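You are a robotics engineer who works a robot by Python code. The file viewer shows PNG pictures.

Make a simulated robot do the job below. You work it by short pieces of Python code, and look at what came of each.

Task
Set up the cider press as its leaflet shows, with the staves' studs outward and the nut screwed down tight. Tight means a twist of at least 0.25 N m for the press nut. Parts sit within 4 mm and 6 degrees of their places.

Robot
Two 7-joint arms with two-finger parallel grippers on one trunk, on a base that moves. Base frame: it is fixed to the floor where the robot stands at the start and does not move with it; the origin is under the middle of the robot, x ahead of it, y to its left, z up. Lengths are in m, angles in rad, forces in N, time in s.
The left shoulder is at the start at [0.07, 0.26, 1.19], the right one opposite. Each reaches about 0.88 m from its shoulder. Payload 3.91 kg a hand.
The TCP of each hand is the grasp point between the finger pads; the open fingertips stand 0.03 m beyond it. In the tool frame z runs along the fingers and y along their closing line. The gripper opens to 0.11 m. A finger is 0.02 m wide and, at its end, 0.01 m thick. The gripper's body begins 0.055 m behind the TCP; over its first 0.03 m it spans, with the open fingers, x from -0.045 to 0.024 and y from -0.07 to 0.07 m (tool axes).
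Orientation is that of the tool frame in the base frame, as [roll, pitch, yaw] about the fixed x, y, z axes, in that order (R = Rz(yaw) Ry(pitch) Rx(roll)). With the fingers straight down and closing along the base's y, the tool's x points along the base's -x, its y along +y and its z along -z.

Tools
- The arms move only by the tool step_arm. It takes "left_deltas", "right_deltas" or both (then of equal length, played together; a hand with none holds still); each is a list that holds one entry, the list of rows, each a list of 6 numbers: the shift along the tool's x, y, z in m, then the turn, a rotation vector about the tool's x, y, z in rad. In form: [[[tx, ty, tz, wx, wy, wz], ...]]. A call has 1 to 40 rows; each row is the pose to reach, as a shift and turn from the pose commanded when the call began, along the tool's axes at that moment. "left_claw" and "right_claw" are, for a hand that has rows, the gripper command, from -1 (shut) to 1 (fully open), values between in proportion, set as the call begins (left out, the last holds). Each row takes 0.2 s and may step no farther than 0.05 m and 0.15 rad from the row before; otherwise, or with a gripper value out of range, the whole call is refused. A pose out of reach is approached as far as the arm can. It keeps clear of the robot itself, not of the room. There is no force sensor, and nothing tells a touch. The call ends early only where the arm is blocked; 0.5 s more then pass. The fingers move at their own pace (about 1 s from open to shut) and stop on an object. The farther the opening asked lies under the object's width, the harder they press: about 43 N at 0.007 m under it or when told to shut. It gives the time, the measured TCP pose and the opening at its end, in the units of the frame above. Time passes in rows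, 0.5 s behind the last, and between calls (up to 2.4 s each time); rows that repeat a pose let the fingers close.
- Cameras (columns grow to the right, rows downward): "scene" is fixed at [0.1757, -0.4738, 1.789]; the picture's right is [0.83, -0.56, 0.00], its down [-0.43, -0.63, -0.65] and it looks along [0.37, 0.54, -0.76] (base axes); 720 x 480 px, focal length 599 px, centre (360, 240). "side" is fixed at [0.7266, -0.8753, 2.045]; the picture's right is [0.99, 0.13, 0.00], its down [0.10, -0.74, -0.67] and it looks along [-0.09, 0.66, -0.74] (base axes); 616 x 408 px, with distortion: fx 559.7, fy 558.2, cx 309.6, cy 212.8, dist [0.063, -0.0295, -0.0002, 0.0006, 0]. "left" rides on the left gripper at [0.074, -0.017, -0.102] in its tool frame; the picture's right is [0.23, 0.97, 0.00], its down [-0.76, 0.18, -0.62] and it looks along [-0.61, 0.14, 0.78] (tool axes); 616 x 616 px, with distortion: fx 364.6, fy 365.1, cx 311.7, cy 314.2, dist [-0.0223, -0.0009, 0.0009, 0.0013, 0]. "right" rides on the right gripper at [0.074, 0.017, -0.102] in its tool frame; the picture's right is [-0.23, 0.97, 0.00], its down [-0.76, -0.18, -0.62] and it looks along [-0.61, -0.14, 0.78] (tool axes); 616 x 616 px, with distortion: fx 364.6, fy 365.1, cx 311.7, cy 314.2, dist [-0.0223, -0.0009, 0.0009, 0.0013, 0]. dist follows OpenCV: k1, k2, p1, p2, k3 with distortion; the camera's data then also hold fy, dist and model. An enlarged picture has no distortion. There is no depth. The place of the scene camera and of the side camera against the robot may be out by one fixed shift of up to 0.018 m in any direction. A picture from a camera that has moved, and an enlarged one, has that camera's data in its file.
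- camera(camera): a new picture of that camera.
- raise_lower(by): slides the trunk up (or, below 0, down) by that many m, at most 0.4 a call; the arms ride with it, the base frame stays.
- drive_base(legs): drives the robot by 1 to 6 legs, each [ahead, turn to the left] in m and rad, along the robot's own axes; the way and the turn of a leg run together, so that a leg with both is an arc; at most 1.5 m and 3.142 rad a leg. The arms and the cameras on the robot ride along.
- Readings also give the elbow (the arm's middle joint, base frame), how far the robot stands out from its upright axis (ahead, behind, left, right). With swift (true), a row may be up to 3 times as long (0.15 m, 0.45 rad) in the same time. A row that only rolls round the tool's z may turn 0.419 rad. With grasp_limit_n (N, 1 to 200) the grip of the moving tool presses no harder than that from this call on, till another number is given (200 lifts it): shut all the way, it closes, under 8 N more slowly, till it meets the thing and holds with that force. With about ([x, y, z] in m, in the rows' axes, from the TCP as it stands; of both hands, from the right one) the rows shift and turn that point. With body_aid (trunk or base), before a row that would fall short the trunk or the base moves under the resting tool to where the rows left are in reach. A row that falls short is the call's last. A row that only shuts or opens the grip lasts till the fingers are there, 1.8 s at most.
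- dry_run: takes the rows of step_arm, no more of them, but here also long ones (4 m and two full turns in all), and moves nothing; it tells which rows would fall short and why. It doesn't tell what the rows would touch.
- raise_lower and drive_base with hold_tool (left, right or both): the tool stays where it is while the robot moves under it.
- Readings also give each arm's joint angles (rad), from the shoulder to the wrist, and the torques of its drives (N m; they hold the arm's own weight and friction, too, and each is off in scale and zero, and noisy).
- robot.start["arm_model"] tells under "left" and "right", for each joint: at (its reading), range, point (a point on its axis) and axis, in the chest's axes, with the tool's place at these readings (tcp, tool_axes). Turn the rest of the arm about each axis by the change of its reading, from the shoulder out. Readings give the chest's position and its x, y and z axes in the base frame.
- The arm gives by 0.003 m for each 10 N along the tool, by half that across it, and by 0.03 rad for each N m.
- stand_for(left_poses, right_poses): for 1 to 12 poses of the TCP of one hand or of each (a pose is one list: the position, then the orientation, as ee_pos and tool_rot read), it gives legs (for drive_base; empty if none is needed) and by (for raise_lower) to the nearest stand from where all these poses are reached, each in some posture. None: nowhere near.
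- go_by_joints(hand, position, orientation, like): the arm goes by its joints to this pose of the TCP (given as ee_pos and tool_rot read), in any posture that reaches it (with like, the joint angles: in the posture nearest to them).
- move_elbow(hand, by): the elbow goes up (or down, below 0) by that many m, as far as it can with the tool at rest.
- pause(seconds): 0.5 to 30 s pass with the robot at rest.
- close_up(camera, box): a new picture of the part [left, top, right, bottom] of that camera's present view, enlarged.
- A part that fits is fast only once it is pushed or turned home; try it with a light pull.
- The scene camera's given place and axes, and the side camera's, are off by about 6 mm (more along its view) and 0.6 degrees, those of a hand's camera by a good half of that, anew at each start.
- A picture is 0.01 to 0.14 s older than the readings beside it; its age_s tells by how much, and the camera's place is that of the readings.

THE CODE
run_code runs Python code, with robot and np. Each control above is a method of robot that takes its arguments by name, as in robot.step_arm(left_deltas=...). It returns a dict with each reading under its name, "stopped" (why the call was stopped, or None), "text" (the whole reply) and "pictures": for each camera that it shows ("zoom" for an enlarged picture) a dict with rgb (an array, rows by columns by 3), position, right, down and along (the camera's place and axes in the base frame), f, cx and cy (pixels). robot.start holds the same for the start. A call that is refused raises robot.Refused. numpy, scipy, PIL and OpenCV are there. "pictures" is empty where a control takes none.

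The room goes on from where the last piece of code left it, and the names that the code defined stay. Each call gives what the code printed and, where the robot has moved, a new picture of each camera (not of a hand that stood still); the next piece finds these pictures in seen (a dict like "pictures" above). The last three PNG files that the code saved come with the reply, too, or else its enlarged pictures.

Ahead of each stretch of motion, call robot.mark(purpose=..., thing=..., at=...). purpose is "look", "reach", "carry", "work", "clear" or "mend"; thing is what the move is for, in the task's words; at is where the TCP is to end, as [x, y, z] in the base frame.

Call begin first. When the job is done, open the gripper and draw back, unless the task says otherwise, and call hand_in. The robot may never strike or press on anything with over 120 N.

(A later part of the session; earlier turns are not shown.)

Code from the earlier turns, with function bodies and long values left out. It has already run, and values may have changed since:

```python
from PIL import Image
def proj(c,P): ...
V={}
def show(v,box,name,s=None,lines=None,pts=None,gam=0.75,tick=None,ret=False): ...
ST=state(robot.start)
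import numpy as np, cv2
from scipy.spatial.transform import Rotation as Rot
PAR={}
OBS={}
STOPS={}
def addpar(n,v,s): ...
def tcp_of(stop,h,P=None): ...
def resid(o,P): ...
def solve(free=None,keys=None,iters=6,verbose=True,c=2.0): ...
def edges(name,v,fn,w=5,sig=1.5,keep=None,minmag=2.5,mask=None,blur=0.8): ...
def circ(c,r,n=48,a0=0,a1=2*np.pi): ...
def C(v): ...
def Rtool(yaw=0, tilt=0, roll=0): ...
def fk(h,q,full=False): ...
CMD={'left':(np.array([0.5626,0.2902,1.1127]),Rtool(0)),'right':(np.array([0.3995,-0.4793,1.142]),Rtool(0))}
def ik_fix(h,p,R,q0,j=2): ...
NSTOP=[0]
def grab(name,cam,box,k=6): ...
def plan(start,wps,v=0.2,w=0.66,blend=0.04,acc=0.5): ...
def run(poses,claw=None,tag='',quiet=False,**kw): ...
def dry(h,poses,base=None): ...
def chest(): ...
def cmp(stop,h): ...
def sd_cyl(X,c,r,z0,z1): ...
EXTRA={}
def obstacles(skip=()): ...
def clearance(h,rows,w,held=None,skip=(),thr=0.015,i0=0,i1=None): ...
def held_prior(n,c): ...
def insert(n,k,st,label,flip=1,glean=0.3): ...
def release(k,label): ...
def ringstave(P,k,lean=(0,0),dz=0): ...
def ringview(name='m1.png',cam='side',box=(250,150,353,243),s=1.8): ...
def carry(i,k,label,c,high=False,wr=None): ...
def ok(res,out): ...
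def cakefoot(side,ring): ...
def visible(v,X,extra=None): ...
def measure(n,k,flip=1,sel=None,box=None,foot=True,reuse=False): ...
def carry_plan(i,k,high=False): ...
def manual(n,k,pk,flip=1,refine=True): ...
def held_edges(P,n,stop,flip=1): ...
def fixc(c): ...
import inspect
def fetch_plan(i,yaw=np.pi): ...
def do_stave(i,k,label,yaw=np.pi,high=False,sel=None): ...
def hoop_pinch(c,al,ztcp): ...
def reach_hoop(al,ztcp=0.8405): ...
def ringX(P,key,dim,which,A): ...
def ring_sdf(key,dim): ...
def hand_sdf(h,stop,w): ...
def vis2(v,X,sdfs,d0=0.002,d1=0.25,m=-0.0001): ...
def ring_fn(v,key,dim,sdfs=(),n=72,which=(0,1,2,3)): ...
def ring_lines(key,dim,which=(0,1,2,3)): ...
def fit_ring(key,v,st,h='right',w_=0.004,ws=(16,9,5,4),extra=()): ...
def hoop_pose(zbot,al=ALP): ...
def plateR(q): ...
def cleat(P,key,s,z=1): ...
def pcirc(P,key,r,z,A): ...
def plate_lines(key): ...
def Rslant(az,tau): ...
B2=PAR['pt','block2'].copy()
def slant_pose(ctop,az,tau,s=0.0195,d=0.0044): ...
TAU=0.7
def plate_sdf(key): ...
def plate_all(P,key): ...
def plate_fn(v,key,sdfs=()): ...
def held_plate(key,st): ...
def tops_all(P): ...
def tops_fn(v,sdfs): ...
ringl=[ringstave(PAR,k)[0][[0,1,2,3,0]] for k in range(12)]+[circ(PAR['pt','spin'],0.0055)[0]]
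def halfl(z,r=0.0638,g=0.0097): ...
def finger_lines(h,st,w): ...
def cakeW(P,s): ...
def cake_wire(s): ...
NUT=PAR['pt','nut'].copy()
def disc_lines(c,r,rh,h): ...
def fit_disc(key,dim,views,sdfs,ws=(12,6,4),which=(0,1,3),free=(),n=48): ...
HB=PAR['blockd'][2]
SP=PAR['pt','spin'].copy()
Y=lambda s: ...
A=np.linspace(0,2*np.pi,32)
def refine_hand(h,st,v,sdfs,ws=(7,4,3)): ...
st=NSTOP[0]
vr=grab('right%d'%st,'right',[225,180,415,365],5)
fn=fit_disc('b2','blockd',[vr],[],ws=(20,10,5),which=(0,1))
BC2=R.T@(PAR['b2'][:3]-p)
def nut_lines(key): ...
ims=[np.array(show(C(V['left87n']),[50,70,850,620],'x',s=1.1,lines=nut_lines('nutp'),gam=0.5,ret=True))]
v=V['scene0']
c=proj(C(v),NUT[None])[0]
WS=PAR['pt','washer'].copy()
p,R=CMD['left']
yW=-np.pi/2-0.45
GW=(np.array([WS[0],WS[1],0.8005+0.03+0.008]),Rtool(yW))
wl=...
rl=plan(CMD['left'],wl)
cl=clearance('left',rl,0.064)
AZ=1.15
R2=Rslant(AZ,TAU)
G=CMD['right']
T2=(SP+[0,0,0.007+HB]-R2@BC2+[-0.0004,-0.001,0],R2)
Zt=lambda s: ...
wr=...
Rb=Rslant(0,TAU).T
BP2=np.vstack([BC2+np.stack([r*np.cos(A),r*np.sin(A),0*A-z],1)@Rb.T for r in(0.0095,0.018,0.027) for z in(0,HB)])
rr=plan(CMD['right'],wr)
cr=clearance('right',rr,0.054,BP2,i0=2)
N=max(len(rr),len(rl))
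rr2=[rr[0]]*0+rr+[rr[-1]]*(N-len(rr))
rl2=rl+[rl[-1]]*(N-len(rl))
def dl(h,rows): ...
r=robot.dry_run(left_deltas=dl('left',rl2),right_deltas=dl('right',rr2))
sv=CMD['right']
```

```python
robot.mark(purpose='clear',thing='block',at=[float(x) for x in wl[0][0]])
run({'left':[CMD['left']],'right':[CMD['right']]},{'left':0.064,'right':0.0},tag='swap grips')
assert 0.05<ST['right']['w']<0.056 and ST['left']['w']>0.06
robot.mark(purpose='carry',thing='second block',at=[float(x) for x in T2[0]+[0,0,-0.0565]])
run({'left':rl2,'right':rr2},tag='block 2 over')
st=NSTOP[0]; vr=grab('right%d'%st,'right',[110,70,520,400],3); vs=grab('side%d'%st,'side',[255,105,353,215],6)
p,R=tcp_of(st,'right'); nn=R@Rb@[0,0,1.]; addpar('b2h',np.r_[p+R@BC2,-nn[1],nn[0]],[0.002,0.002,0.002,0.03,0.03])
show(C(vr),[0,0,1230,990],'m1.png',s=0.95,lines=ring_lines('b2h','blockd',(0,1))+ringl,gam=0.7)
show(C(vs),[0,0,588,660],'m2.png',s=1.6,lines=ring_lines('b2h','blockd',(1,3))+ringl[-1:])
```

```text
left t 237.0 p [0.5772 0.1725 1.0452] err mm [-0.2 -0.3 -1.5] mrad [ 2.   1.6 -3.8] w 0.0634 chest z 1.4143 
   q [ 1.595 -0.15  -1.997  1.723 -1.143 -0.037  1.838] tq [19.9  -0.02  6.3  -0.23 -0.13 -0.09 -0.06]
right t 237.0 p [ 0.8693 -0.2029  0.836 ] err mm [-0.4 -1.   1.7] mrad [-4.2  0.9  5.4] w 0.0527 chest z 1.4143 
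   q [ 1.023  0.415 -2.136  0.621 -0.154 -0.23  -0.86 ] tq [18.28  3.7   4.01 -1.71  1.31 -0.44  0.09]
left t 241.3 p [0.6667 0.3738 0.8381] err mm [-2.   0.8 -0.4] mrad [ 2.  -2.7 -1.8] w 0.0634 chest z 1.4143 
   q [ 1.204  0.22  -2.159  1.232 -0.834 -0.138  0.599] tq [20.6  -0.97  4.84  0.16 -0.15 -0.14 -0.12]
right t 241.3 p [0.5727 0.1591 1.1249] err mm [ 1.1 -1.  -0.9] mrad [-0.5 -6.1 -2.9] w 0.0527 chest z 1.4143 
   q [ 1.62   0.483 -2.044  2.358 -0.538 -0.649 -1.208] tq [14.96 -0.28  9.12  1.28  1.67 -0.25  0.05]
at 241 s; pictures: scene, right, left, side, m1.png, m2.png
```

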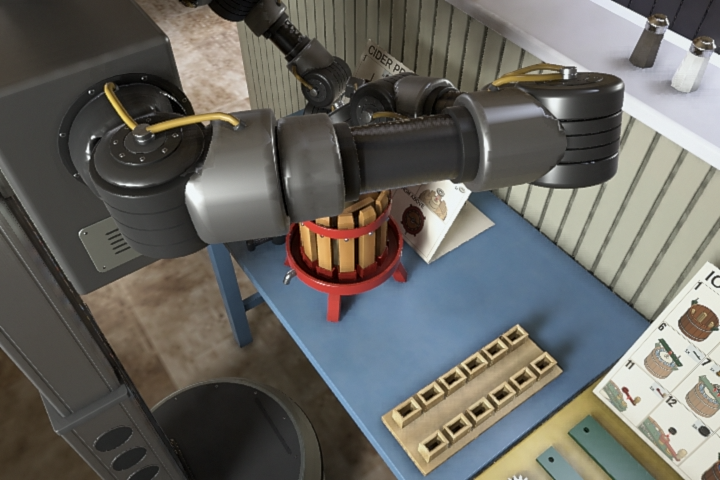

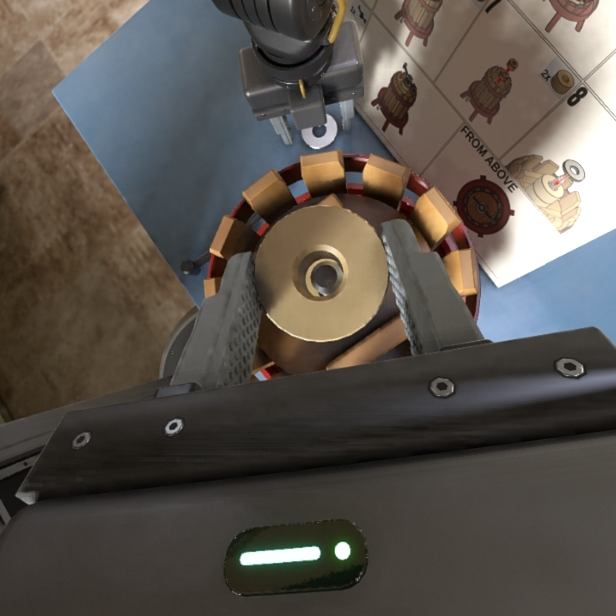

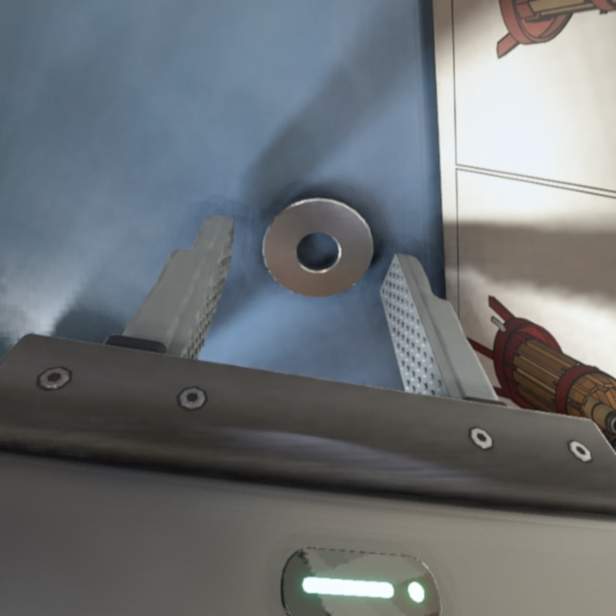

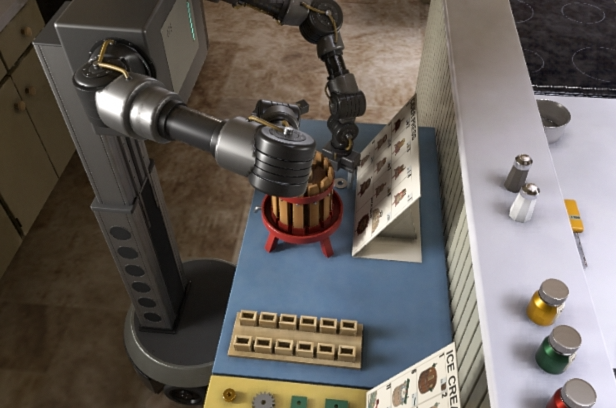

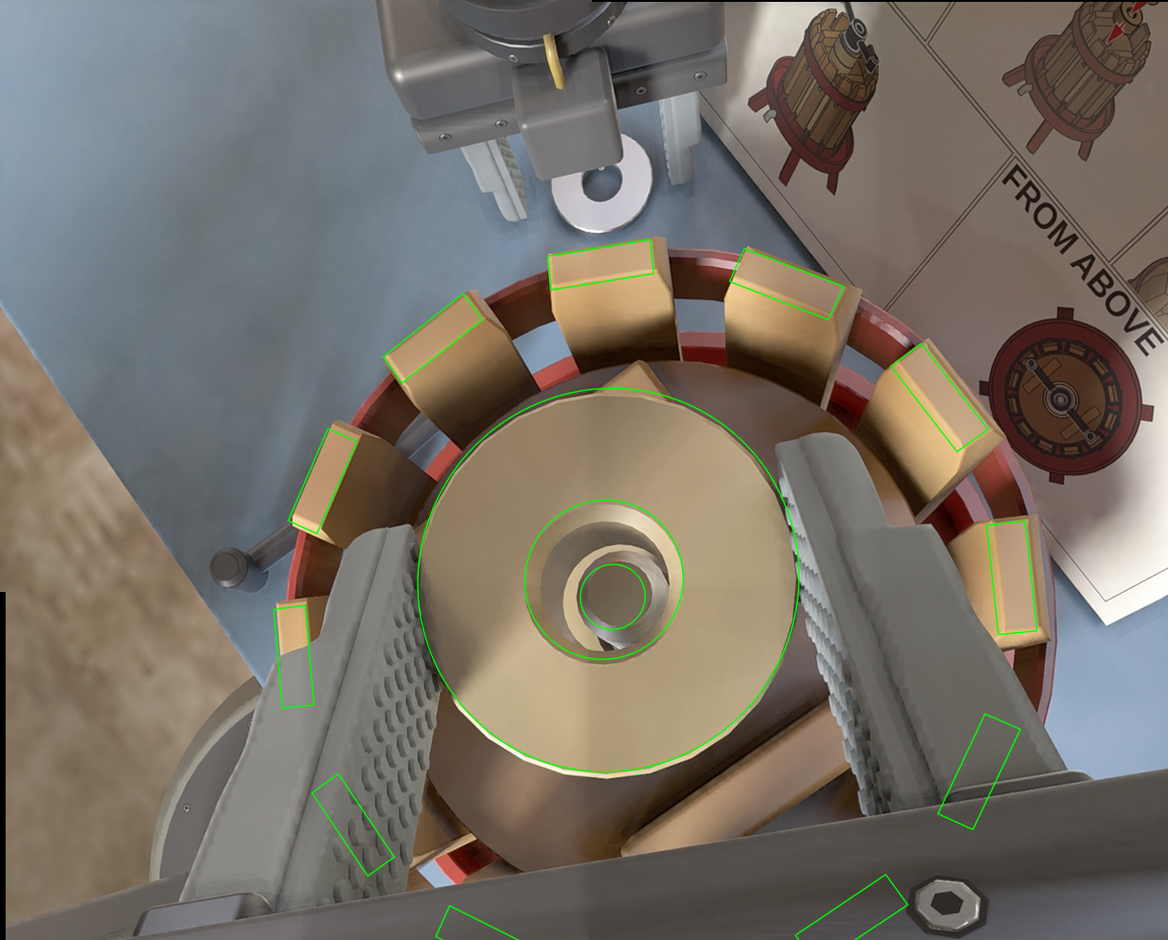

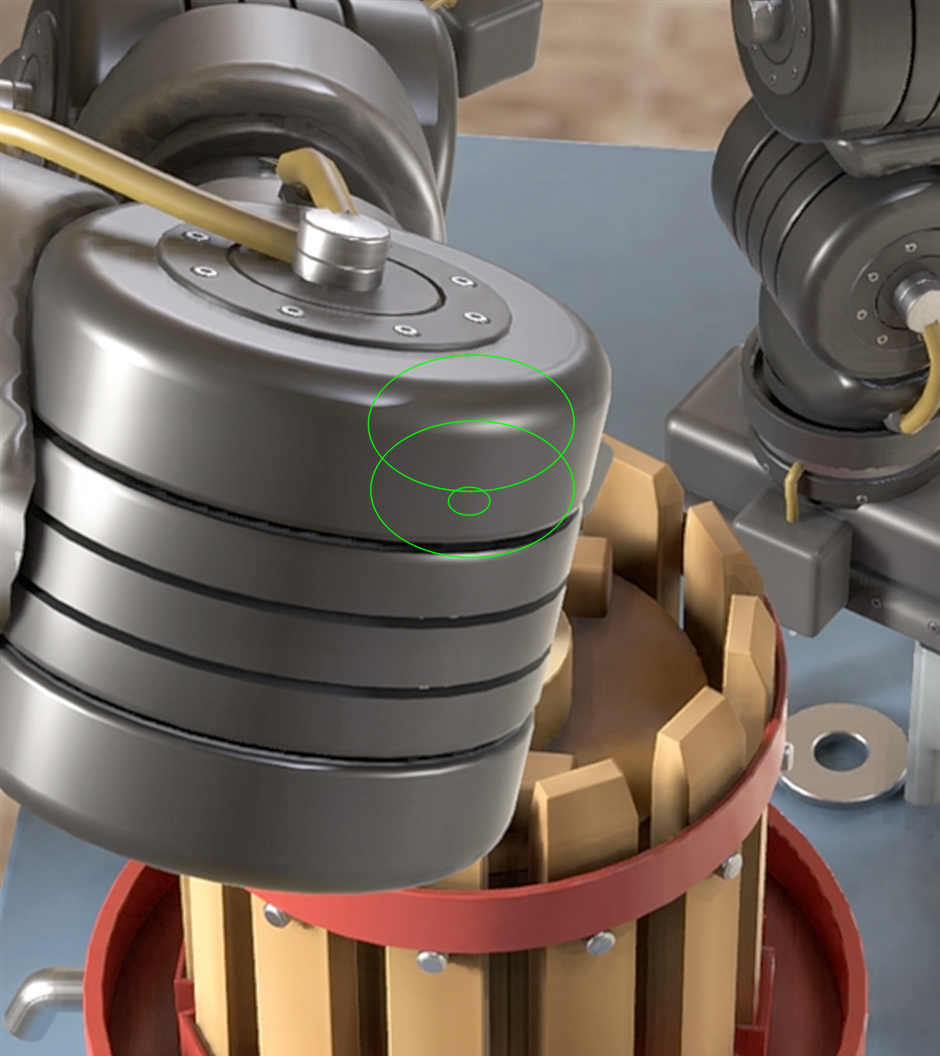

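```python
hs=hand_sdf('right',st,0.0527)
refine_hand('right',st,vr,[hs,lambda Y:sd_cyl(Y,PAR['b2h'],0.027,PAR['b2h'][2]-0.023,PAR['b2h'][2])])
p,R=tcp_of(st,'right'); nn=R@Rb@[0,0,1.]; addpar('b2h',np.r_[p+R@BC2,-nn[1],nn[0]],[0.002,0.002,0.001,0.01,0.01])
fit_disc('b2h','blockd',[vr],[hs],ws=(9,5,3),which=(0,1))
q=PAR['b2h']; bot=q[:3]-HB*Rot.from_rotvec([q[3],q[4],0]).as_matrix()[:,2]; d=SP-bot; print('spindle tip - block bottom',np.round(1000*d,2))
show(C(vr),[520,500,760,740],'m1.png',s=3,lines=[circ(SP,0.0055)[0],circ(bot,0.009)[0],circ(q[:3],0.011)[0]],gam=0.7)
assert np.linalg.norm(d[:2])<0.003 and -0.01<d[2]<-0.003
p0,R0=CMD['right']; pc=p0+[d[0],d[1],0]; h=-d[2]
run({'right':[(pc+[0,0,z],R0) for z in (-h+0.004,-h+0.001,-h-0.002,-h-0.006,-h-0.010)]},tag='thread block')
e=ST['right']['p'][2]-CMD['right'][0][2]; assert e<0.0025
D=1.0338-bot[2]-0.0005; z0=-h-0.010
run({'right':[(pc+[0,0,z0+(D-z0)*s],R0) for s in (0.17,0.45,0.72,0.9,0.97,1.0)]},tag='lower block')
print('block bottom now',bot[2]+ST['right']['p'][2]-STOPS[st]['right']['p_read'][2])
st=NSTOP[0]; vl=grab('left%d'%st,'left',[245,180,395,315],6)
addpar('washd',[0.0091,0.0227,0.003],[0.0004,0.0004,0.001]); addpar('w0',np.r_[WS,0,0],[0.002,0.002,0.001,0.003,0.003])
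show(C(vl),[0,0,900,810],'m2.png',s=1.2,lines=ring_lines('w0','washd'),gam=0.8)
```

```text
tops 66 0.72
101 right read [ 0.3  0.1 -0.5] [ 1.4 -2.1 -2.1] cam [1.  0.1 0.3] [-1.5  1.1  1.4] cmd (array([-0.8,  1.1,  0.4]), array([2. , 4. , 0.8]))
b2h [ 0.577   0.1695  1.1134 -0.0046  0.0004] [0.0111 0.0268 0.023 ] res [0.25]
spindle tip - block bottom [-0.02  2.82 -6.97]
right t 243.1 p [0.5717 0.1632 1.1089] err mm [0.1 0.3 0.1] mrad [-5.4 -4.8 -1.5] w 0.0527 chest z 1.4143 
   q [ 1.566  0.478 -2.044  2.33  -0.517 -0.672 -1.26 ] tq [15.24 -1.63  9.41  2.2   1.87  0.    0.15]
right t 244.5 p [0.5708 0.163  1.07  ] err mm [-0.8  0.1  1.3] mrad [-3.  -6.7 -4.2] w 0.0527 chest z 1.4143 
   q [ 1.435  0.501 -2.044  2.264 -0.442 -0.703 -1.424] tq [13.48 -1.4   8.5   2.91  1.58  0.75  0.08]
block bottom now 1.0354321862640667
at 245 s; pictures: scene, right, side, m1.png, m2.png
```

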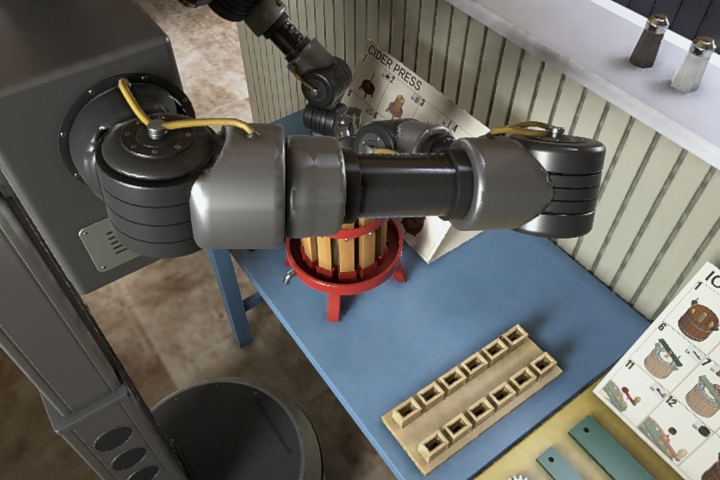

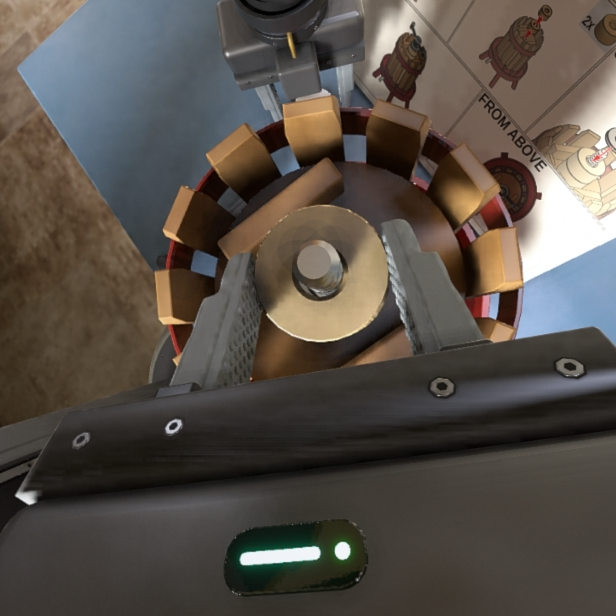

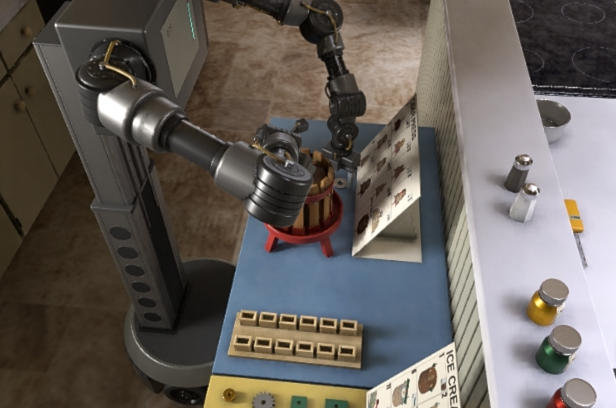

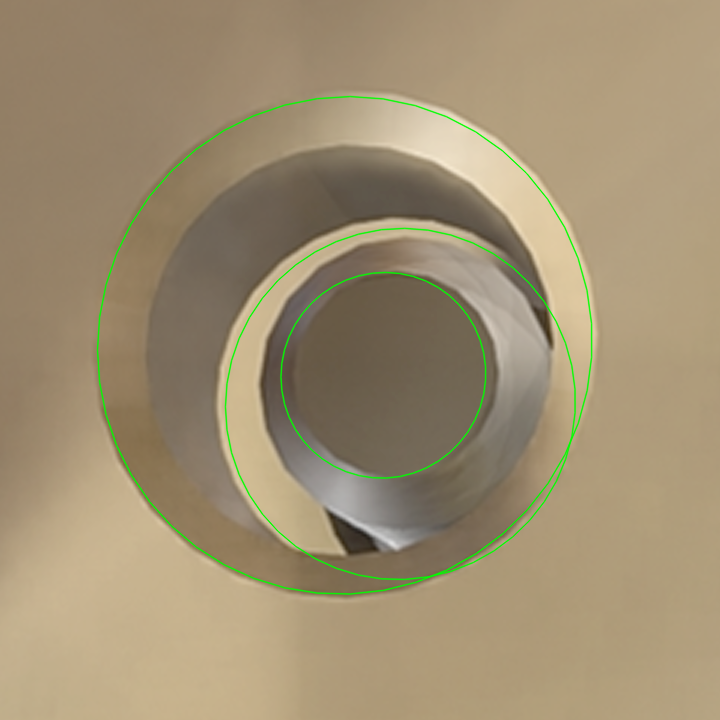

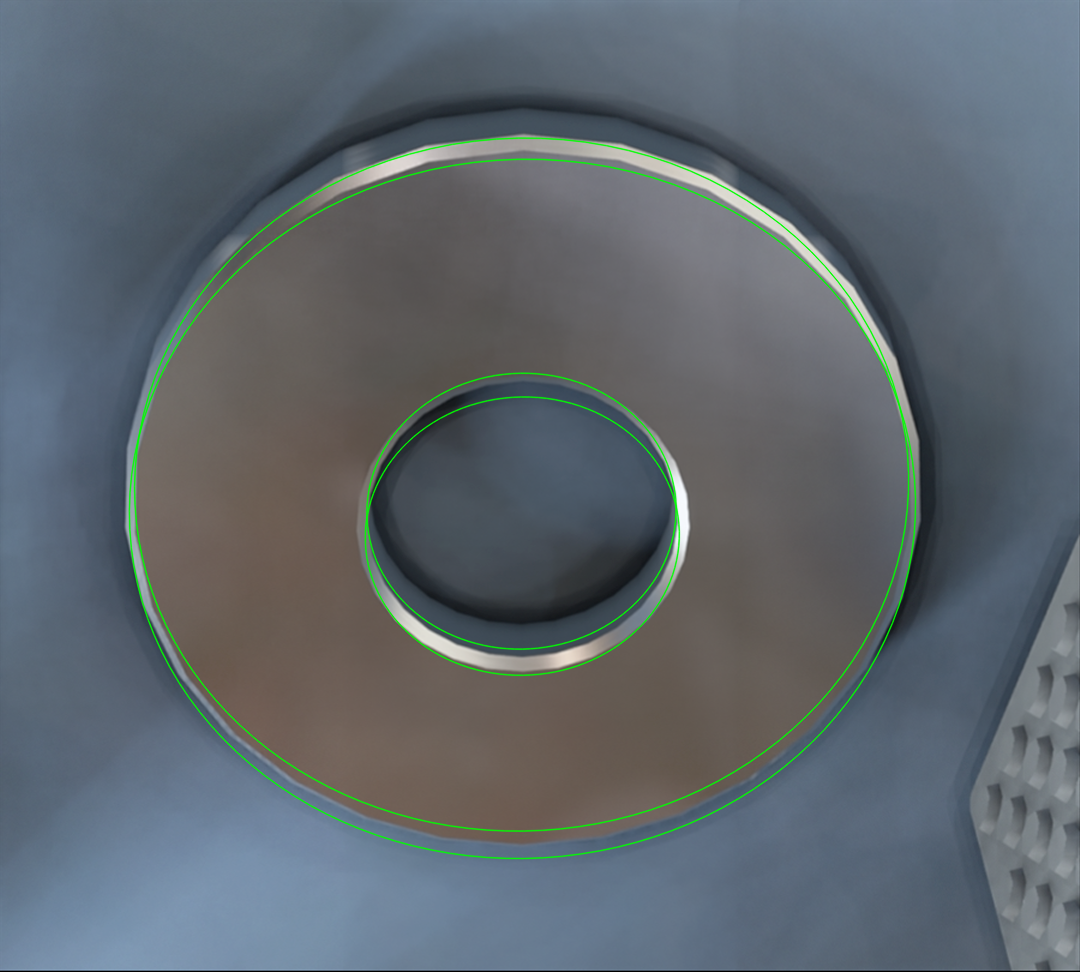

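```python
PAR['w0'][:3]+=np.array([0.0005,0.0011,0])*1.0; addpar('washd',[0.0091,0.0229,0.0045],[0.0003,0.0003,0.001])
p,R=tcp_of(st,'left'); PAR['w0'][:3]=WS+R@[0.0011,0,0]+[0,0,0.0005]
fn=fit_disc('w0','washd',[vl],[],ws=(10,6,4),which=(0,1,2,3),free=['washd'])
print('washer top in tool',R.T@(PAR['w0'][:3]-p),'tcp',p)
show(C(vl),[0,0,900,810],'m2.png',s=1.0,pts=fn(PAR)[0],gam=0.8)
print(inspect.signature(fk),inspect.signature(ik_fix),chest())
def arm_pts(h,p,R,q0):
    ch=chest(); Rc=Rot.from_euler('z',ch[3]).as_matrix(); q,okk=ik_fix(h,Rc.T@(p-ch[:3]),Rc.T@R,np.array(q0,float))
    P,Rt,ax,pts=fk(h,q,full=True); return q,okk,np.vstack([pts,P])@Rc.T+ch[:3]
def los(cam,target,pts):
    s=np.linspace(0,1,200)[:,None]; L=cam+(target-cam)*s; S=np.vstack([a+(b-a)*np.linspace(0,1,12)[:,None] for a,b in zip(pts[:-1],pts[1:])])
    return np.linalg.norm(L[:,None]-S[None],axis=2).min()
cs=C(V['side90'])['position']; cc=C(V['scene92'])['position']; tg=SP
q,okk,pts=arm_pts('right',*CMD['right'],ST['right']['q']); print(np.round(pts,3),los(cs,tg,pts),los(cc,tg,pts))
for pp,az,tau in (((0.60,-0.05,1.10),1.3,0.9),((0.66,-0.08,1.05),1.3,0.9),((0.70,-0.05,1.03),1.7,1.0),((0.68,-0.12,1.0),1.0,0.7),((0.72,-0.12,0.98),0.6,0.7),((0.66,-0.18,1.0),0.6,0.7),((0.7,-0.2,0.98),0.3,0.7),((0.62,-0.25,1.0),0.3,0.5)):
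    q,okk,pts=arm_pts('right',np.array(pp),Rslant(az,tau),ST['right']['q']); print(pp,az,tau,okk,np.round(q,2),'side %.3f scene %.3f'%(los(cs,tg,pts),los(cc,tg,pts)))
```

```text
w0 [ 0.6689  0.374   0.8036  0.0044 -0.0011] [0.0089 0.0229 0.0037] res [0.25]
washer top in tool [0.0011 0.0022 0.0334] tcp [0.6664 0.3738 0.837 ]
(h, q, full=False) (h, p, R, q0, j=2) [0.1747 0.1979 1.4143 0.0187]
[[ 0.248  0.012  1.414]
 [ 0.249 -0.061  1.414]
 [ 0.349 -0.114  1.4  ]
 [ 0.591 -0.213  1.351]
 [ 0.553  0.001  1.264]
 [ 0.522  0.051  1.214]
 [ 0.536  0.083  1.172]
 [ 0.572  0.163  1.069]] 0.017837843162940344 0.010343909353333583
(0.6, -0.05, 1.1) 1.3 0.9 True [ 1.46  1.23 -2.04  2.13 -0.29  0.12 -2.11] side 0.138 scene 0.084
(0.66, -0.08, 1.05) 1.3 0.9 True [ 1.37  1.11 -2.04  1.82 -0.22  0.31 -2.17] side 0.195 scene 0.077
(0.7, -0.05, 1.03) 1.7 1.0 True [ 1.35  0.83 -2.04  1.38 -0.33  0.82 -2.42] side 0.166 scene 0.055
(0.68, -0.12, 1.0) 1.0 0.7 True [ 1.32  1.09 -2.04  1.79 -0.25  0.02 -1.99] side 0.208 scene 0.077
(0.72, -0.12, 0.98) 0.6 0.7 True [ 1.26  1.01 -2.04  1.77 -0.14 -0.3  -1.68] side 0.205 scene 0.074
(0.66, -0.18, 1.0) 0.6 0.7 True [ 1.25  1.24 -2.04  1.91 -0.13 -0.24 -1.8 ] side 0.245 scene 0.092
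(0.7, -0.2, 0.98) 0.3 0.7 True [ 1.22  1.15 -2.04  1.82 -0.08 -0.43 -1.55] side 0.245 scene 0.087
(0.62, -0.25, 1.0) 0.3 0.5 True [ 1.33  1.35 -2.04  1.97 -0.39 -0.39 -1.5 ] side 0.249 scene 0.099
at 245 s; pictures: m2.png
```

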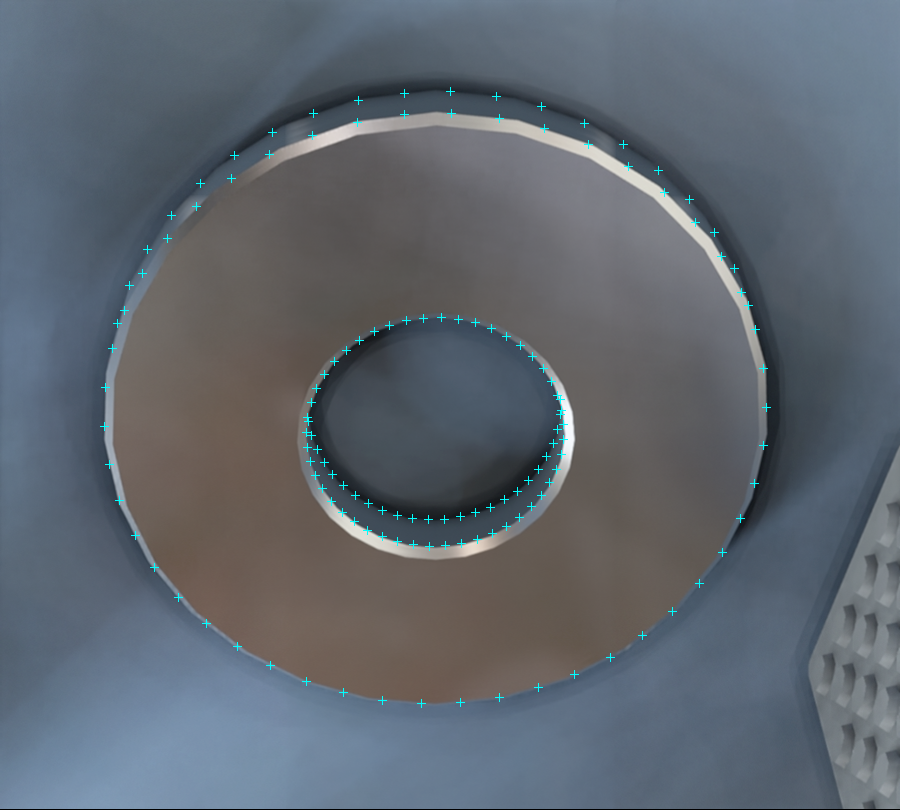

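```python
def rproj(pp,R,X):
    cam=pp+R@np.array([0.074,0.017,-0.102]); D=(X-cam)@R; rt=np.array([-0.23,0.97,0]); dn=np.array([-0.76,-0.18,-0.62]); al=np.array([-0.61,-0.14,0.78])
    return np.round([311.7+364.6*D@rt/(D@al),314.2+365*D@dn/(D@al)]),round(float(np.linalg.norm(D)),3),round(float(np.degrees(np.arcsin((cam-X)[2]/np.linalg.norm(D)))),1)
for pp,az,tau in (((0.585,-0.02,1.085),1.45,1.15),((0.60,-0.02,1.075),1.5,1.25),((0.62,-0.02,1.07),1.6,1.25),((0.64,-0.01,1.07),1.75,1.25),((0.64,-0.01,1.09),1.75,1.15)):
    R=Rslant(az,tau); q,okk,pts=arm_pts('right',np.array(pp),R,ST['right']['q']); print(pp,az,tau,okk,np.round(q,2),'side %.3f scene %.3f'%(los(cs,tg,pts),los(cc,tg,pts)),rproj(np.array(pp),R,SP+[0,0,0.02]),rproj(np.array(pp),R,SP-[0,0,0.025]),np.round(pts[3],2))
```

```text
(0.585, -0.02, 1.085) 1.45 1.15 True [ 1.28  1.16 -2.04  2.01 -0.06  0.38 -2.27] side 0.129 scene 0.085 (array([220.,   4.]), 0.273, 19.4) (array([249.,  84.]), 0.291, 27.8) [ 0.42 -0.39  1.35]
(0.6, -0.02, 1.075) 1.5 1.25 True [ 1.23  1.1  -2.04  1.88  0.04  0.56 -2.27] side 0.136 scene 0.083 (array([218.,  23.]), 0.279, 15.4) (array([246., 101.]), 0.294, 23.9) [ 0.43 -0.38  1.34]
(0.62, -0.02, 1.07) 1.6 1.25 True [ 1.26  1.03 -2.04  1.75 -0.02  0.7  -2.28] side 0.142 scene 0.076 (array([213.,  11.]), 0.281, 14.2) (array([242.,  91.]), 0.295, 22.7) [ 0.46 -0.37  1.33]
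(0.64, -0.01, 1.07) 1.75 1.25 True [ 1.3   0.92 -2.04  1.6  -0.11  0.86 -2.33] side 0.142 scene 0.065 (array([225.,   9.]), 0.277, 14.4) (array([253.,  90.]), 0.291, 23.0) [ 0.49 -0.34  1.33]
(0.64, -0.01, 1.09) 1.75 1.15 True [ 1.4   0.95 -2.04  1.7  -0.23  0.76 -2.33] side 0.127 scene 0.060 (array([226.,  13.]), 0.275, 20.4) (array([254.,  90.]), 0.294, 28.7) [ 0.49 -0.35  1.36]
at 245 s; pictures: none, as the robot has not moved
```

```python
EXTRA['b1']=lambda X: sd_cyl(X,SP,0.027,1.010,1.057)
p,R=CMD['right']; PK=(np.array([0.595,-0.015,1.08]),Rslant(1.55,1.25))
wr=[(p-0.035*R[:,2]+[0,0,0.005],R,0.1,0.015),(np.array([0.575,0.06,1.105]),Rslant(1.38,1.0),0.15,0.04),PK]
rr=plan(CMD['right'],wr); cr=clearance('right',rr,0.066); print(len(rr),cr); r=dry('right',wr); assert 'every row' in r['text'] and all(v[0]>3 for v in cr.values())
p0,R0=CMD['left']; pl=p0+R0@[0.0011,0.0022,0.0072]
robot.mark(purpose='reach',thing='washer',at=[float(x) for x in pl])
run({'left':[(p0+(pl-p0)*s,R0) for s in (0.45,0.85,1.0)],'right':[CMD['right']]*3},{'right':0.066},tag='down to washer')
assert ST['right']['w']>0.062
run({'left':[CMD['left']]*len(rr),'right':rr},{'left':0.0},tag='right back, grip washer')
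st=NSTOP[0]; vl=grab('left%d'%st,'left',[225,170,405,330],6)
p,R=tcp_of(st,'left'); addpar('w1',np.r_[p+R@[0,0,0.0262],0,0],[0.002,0.002,0.002,0.03,0.03])
fn=fit_disc('w1','washd',[vl],[hand_sdf('left',st,0.044)],ws=(20,10,6,4),which=(0,1,2,3)); WC=R.T@(PAR['w1'][:3]-p); print('washer top in tool',WC)
show(C(vl),[0,0,1080,960],'m1.png',s=1.0,pts=fn(PAR)[0],gam=0.8)
```

```text
8 {'b1': (4.9, 0)}
every row is in reach
left t 245.6 p [0.6696 0.3723 0.8303] err mm [-1.6 -0.7 -1. ] mrad [ 2.  -2.7 -1.8] w 0.0634 chest z 1.4142 
   q [ 1.19   0.206 -2.161  1.192 -0.826 -0.126  0.583] tq [21.15 -0.64  4.3   0.39 -0.06 -0.21 -0.07]
right t 245.6 p [0.5703 0.1639 1.0702] err mm [-1.3  1.   1.5] mrad [1.4 0.7 4. ] w 0.0662 chest z 1.4142 
   q [ 1.431  0.506 -2.04   2.258 -0.435 -0.686 -1.436] tq [14.85  0.5   9.01  2.12  1.67 -0.03  0.09]
left t 247.7 p [0.6707 0.3723 0.8313] err mm [-0.5 -0.7  0. ] mrad [ 0.6 -1.  -1.8] w 0.0438 chest z 1.4138 
   q [ 1.19   0.206 -2.159  1.189 -0.826 -0.122  0.579] tq [21.28 -0.73  4.49 -0.15 -0.05 -0.06 -0.11]
right t 247.7 p [ 0.5933 -0.0142  1.0813] err mm [-1.7  0.8  1.3] mrad [-6.  -2.3 -1.2] w 0.0662 chest z 1.4138 
   q [ 1.241  1.103 -2.018  1.892 -0.03   0.578 -2.297] tq [11.21  3.08  8.63  2.56  1.77  0.65  0.13]
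w1 [ 0.6704  0.3731  0.8044  0.0447 -0.0193] [0.0089 0.0229 0.0037] res [0.86]
washer top in tool [0.0009 0.0001 0.0262]
at 248 s; pictures: scene, right, left, side, m1.png
```

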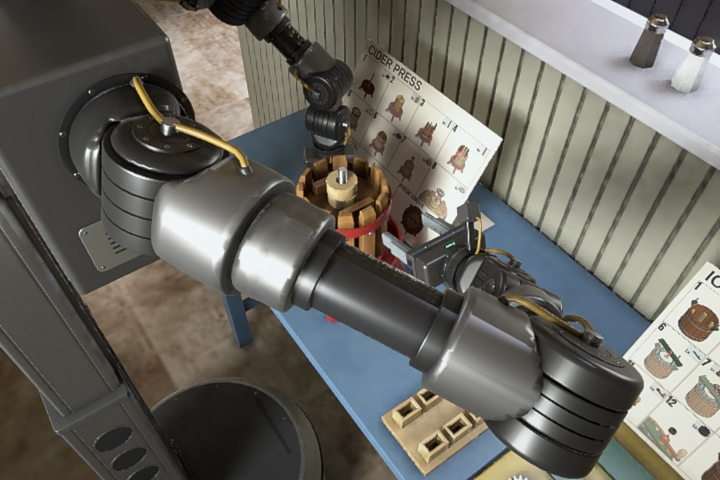

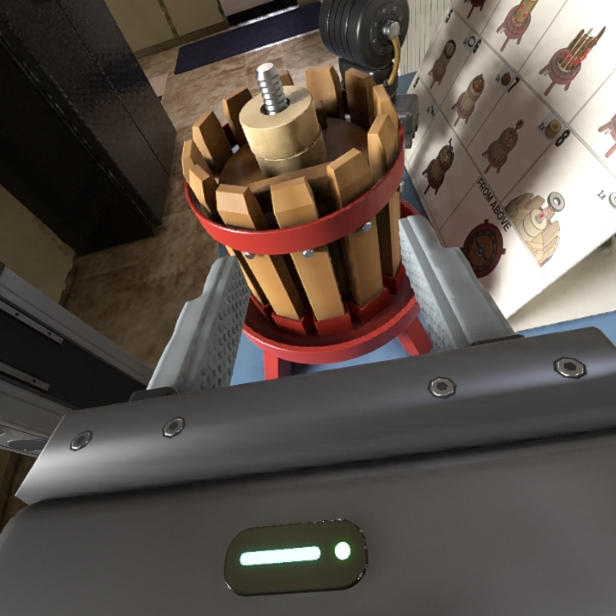

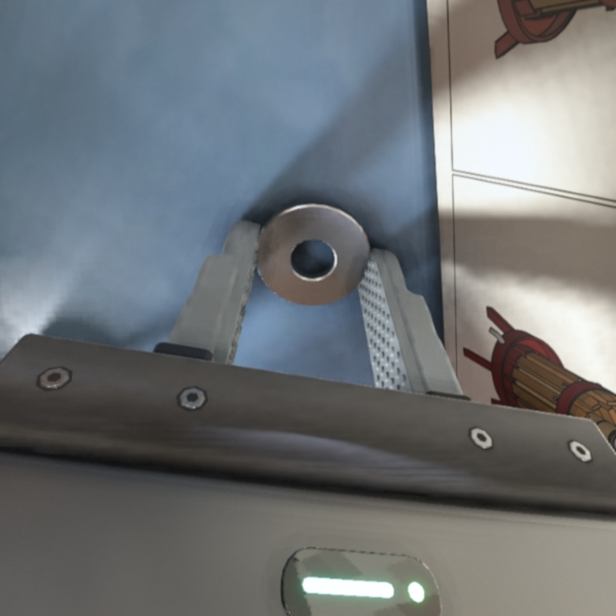

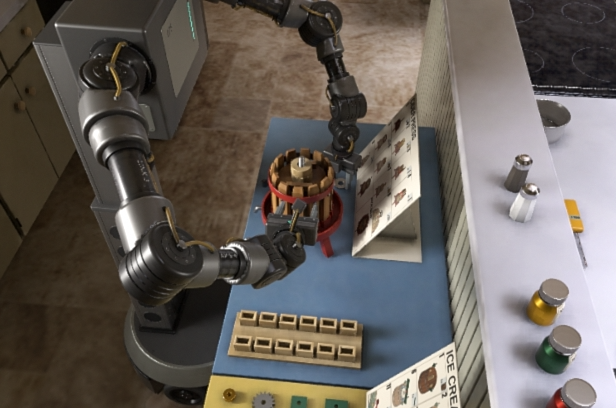

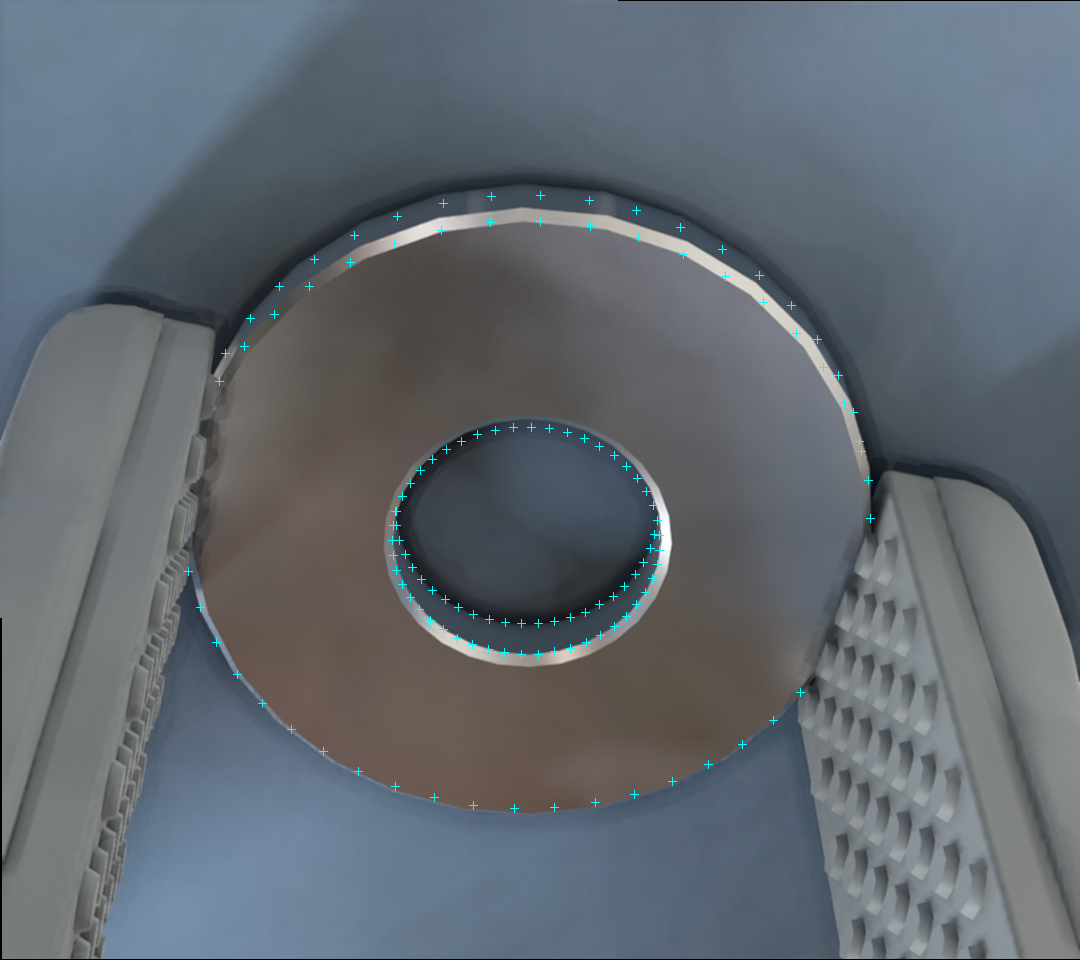

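```python
WC=np.array([0.0013,0.0,0.0262]); HW=0.0043
G=CMD['left']; y0=yW; y1=-1.45; Y=lambda s:Rtool(y0+s*(y1-y0))
T=(SP+[0,0,0.006+HW]-Y(1)@WC+[0.0005,0.0003,0.001],Y(1))
wl=[(G[0]+[-0.001,0,0.04],G[1],0.1,0.015),(np.array([0.655,0.355,1.02]),Y(0.35),0.22,0.05),(np.array([0.605,0.26,1.135]),Y(0.8),0.22,0.04),(T[0]+[0.001,0.004,0.012],T[1],0.15,0.01),(T[0],T[1],0.05)]
WP=np.vstack([WC+np.stack([r*np.cos(A),r*np.sin(A),0*A+z],1) for r in(0.009,0.016,0.023) for z in(0,HW)])
rows=plan(CMD['left'],wl,w=0.7); cl=clearance('left',rows,0.045,WP,i0=2); print(len(rows),cl); r=dry('left',wl); assert 'every row' in r['text'] and all(v[0]>5 for v in cl.values())
robot.mark(purpose='carry',thing='washer',at=[float(SP[0]),float(SP[1]),1.0875])
run({'left':rows},tag='washer over')
st=NSTOP[0]; vl=grab('left%d'%st,'left',[100,0,540,400],3); vr=grab('right%d'%st,'right',[200,0,340,180],6); vs=grab('side%d'%st,'side',[270,130,335,195],6)
p,R=tcp_of(st,'left'); addpar('w2',np.r_[p+R@WC,0,0],[0.002,0.002,0.001,0.02,0.02])
show(C(vl),[200,300,1100,1100],'m1.png',s=1.1,lines=ring_lines('w2','washd',(0,1,3))+ringl,gam=0.7)
show(C(vr),[0,0,840,1080],'m2.png',s=1,lines=ring_lines('w2','washd',(1,3))+ringl[-1:]+[circ(np.r_[SP[:2],1.057],0.0268)[0]])
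```

```text
13 {'spindle': (7.4, 12)}
every row is in reach
left t 250.7 p [0.5771 0.1694 1.1208] err mm [-0.6 -1.8 -0.1] mrad [1.7 2.8 0.4] w 0.0438 chest z 1.412 
   q [ 1.768 -0.133 -1.911  1.819 -1.171  0.105  2.04 ] tq [19.13  1.85  6.83 -0.99 -0.01 -0.14 -0.11]
at 251 s; pictures: scene, left, side, m1.png, m2.png
```

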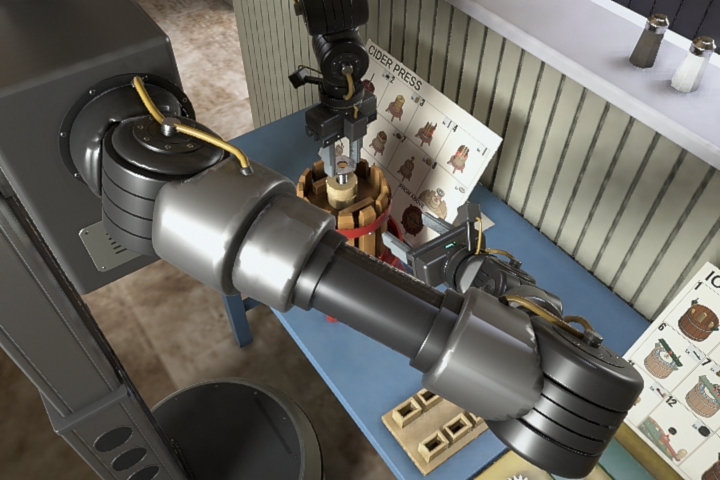

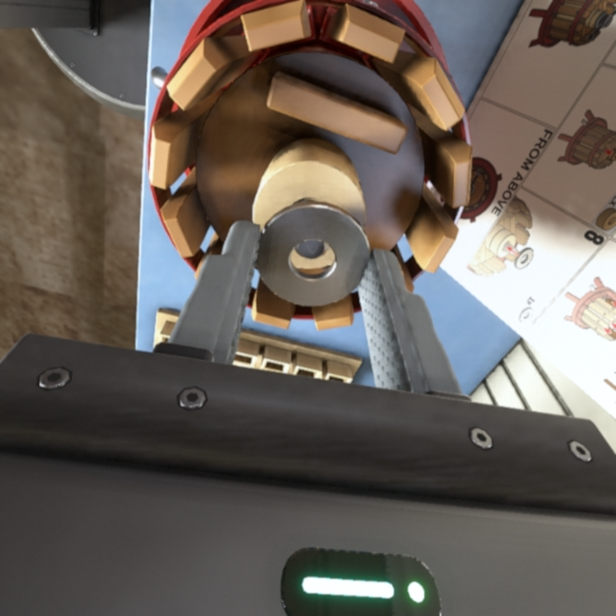

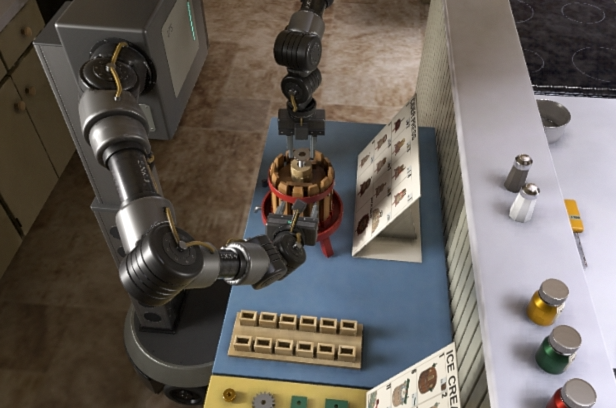

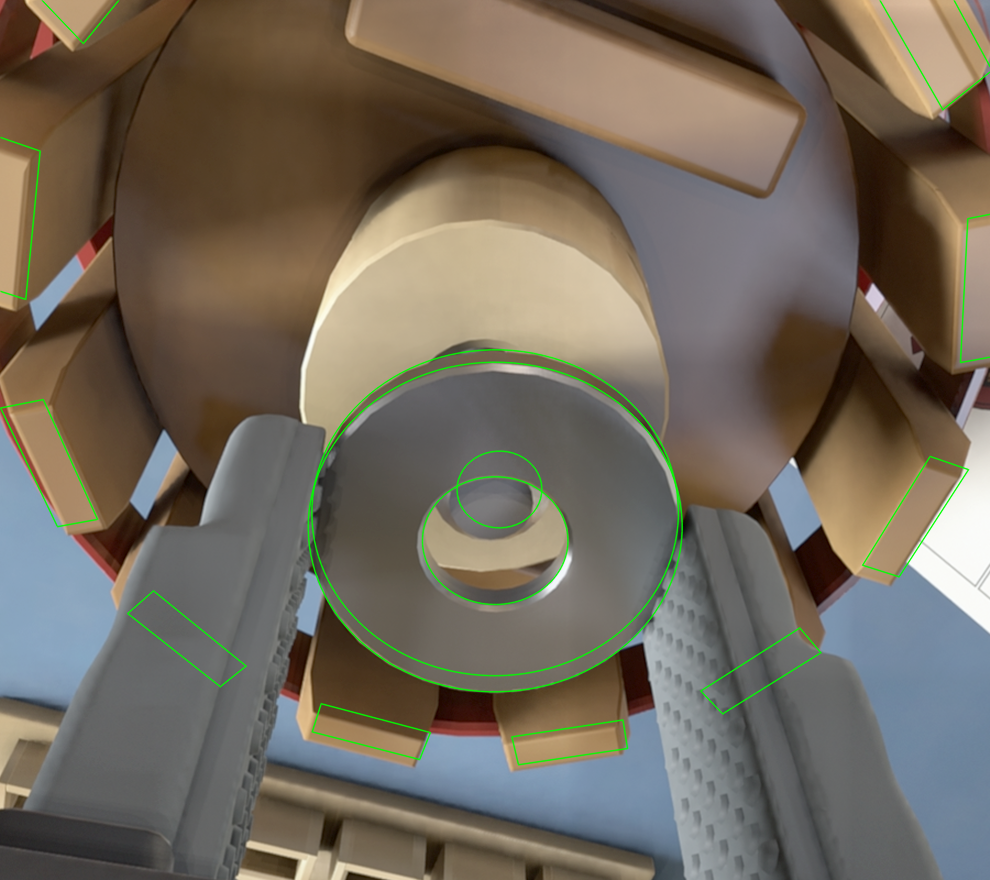

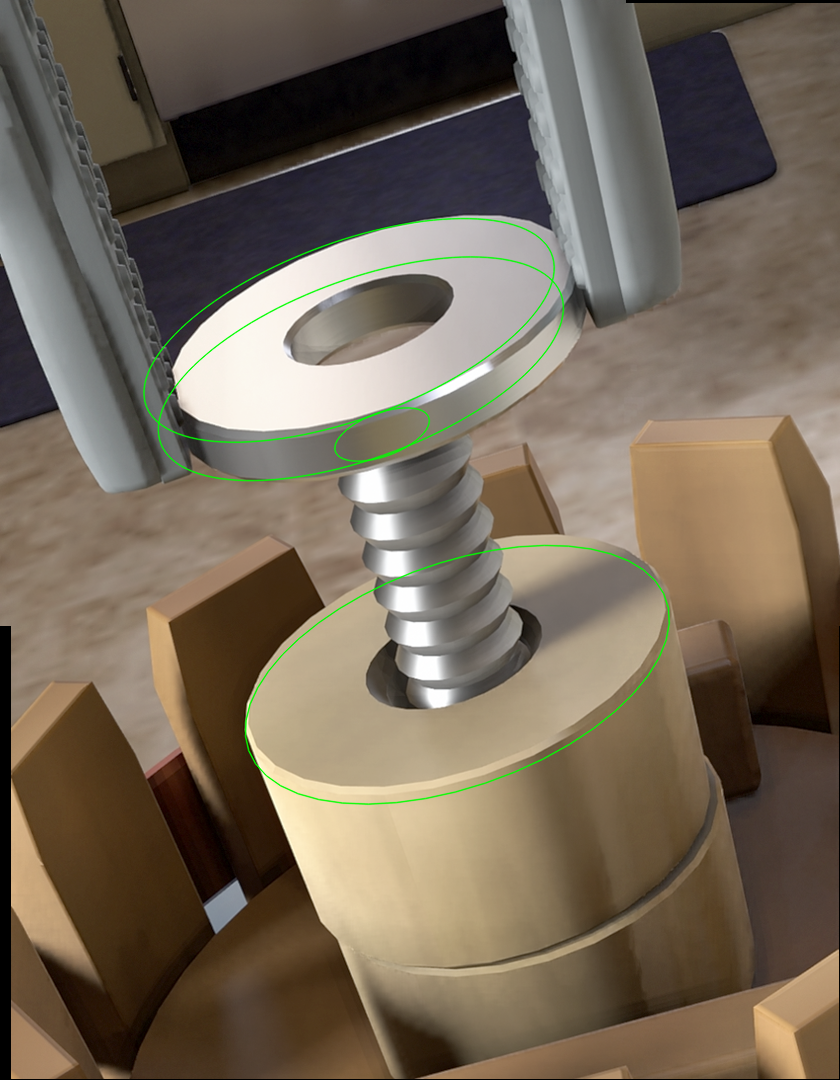

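```python
hs=hand_sdf('left',st,0.0438); stk=lambda Y:np.minimum(sd_cyl(Y,SP,0.028,1.01,1.058),sd_cyl(Y,SP,0.008,1.0,1.083)); wsd=lambda Y:sd_cyl(Y,PAR['w2'],0.023,PAR['w2'][2]-0.004,PAR['w2'][2])
refine_hand('left',st,vl,[hs,stk,wsd],ws=(10,6,3))
vR=grab('right%dw'%st,'right',[170,40,420,270],4)
O=obstacles(); stv=[f for k,f in O.items() if k.startswith('stave')]
def tops_fn2(v,sdfs):
    X,T=tops_all(PAR); idx=np.nonzero(vis2(v,X+[0,0,0.003],list(sdfs),m=0.001))[0]
    return lambda P: tuple(a[idx] for a in tops_all(P))
for w in (16,10,5,3):
    f3=tops_fn2(vR,[hs,stk]+stv); edges(('e','tops'),vR,f3,w=w); f4=ring_fn(vR,'hoop3','hoopd',stv+[stk],which=(1,3)); edges(('e','hp'),vR,f4,w=w)
    solve(free=[('tcp',st,'right')],keys=[('e','tops'),('e','hp')],iters=4,verbose=False)
print([round(float(np.median(np.abs(resid(OBS['e',k],PAR)))),2) for k in('tops','hp')]); del OBS['e','tops'],OBS['e','hp']; cmp(st,'right')
p,R=tcp_of(st,'left'); addpar('w2',np.r_[p+R@WC,0,0],[0.002,0.002,0.001,0.01,0.01])
fit_disc('w2','washd',[vl,vs],[hs],ws=(6,4,3),which=(0,1,3))
print(SP-PAR['w2'][:3])
addpar('b2p',np.r_[SP[:2],1.0575,0,0],[0.002,0.002,0.002,0.005,0.005]); fit_disc('b2p','blockd',[vl,vs],[hs,wsd,lambda Y:sd_cyl(Y,SP,0.008,1.0,1.083)]+stv,ws=(10,5,3),which=(1,))
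show(C(vR),[0,0,1000,920],'m1.png',s=1.1,pts=np.vstack([f3(PAR)[0],f4(PAR)[0]]),lines=ringl[-1:])
show(C(vr),[0,0,840,1080],'m2.png',s=1,lines=ring_lines('w2','washd',(1,3))+ringl[-1:]+ring_lines('b2p','blockd',(1,3))+[circ(SP-[0,0,0.004],0.008)[0],circ(SP-[0,0,0.02],0.008)[0]])
```

```text
tops 111 0.58
106 left read [-0.9 -1.5  0.9] [-1.4  1.  -1.3] cam [-0.8 -1.4  1. ] [-0.6  0.1 -0.2] cmd (array([-0.3,  0.3,  1. ]), array([-3. , -1.9, -1.7]))
[0.52, 0.66]
106 right read [-0.3  1.3  2. ] [-1.9 -0.9 -1.8] cam [ 1.6 -0.8  0.3] [-0.9  0.9  0.6] cmd (array([0.9, 0.3, 0.5]), array([1.1, 2.1, 0.3]))
w2 [ 0.5778  0.1722  1.0937  0.0052 -0.0007] [0.0089 0.0229 0.0037] res [0.24, 0.58]
[-0.0008  0.0001 -0.0103]
b2p [ 0.5762  0.1724  1.0586 -0.0017  0.0015] [0.0111 0.0268 0.023 ] res [0.48, 0.57]
at 251 s; pictures: m1.png, m2.png
```

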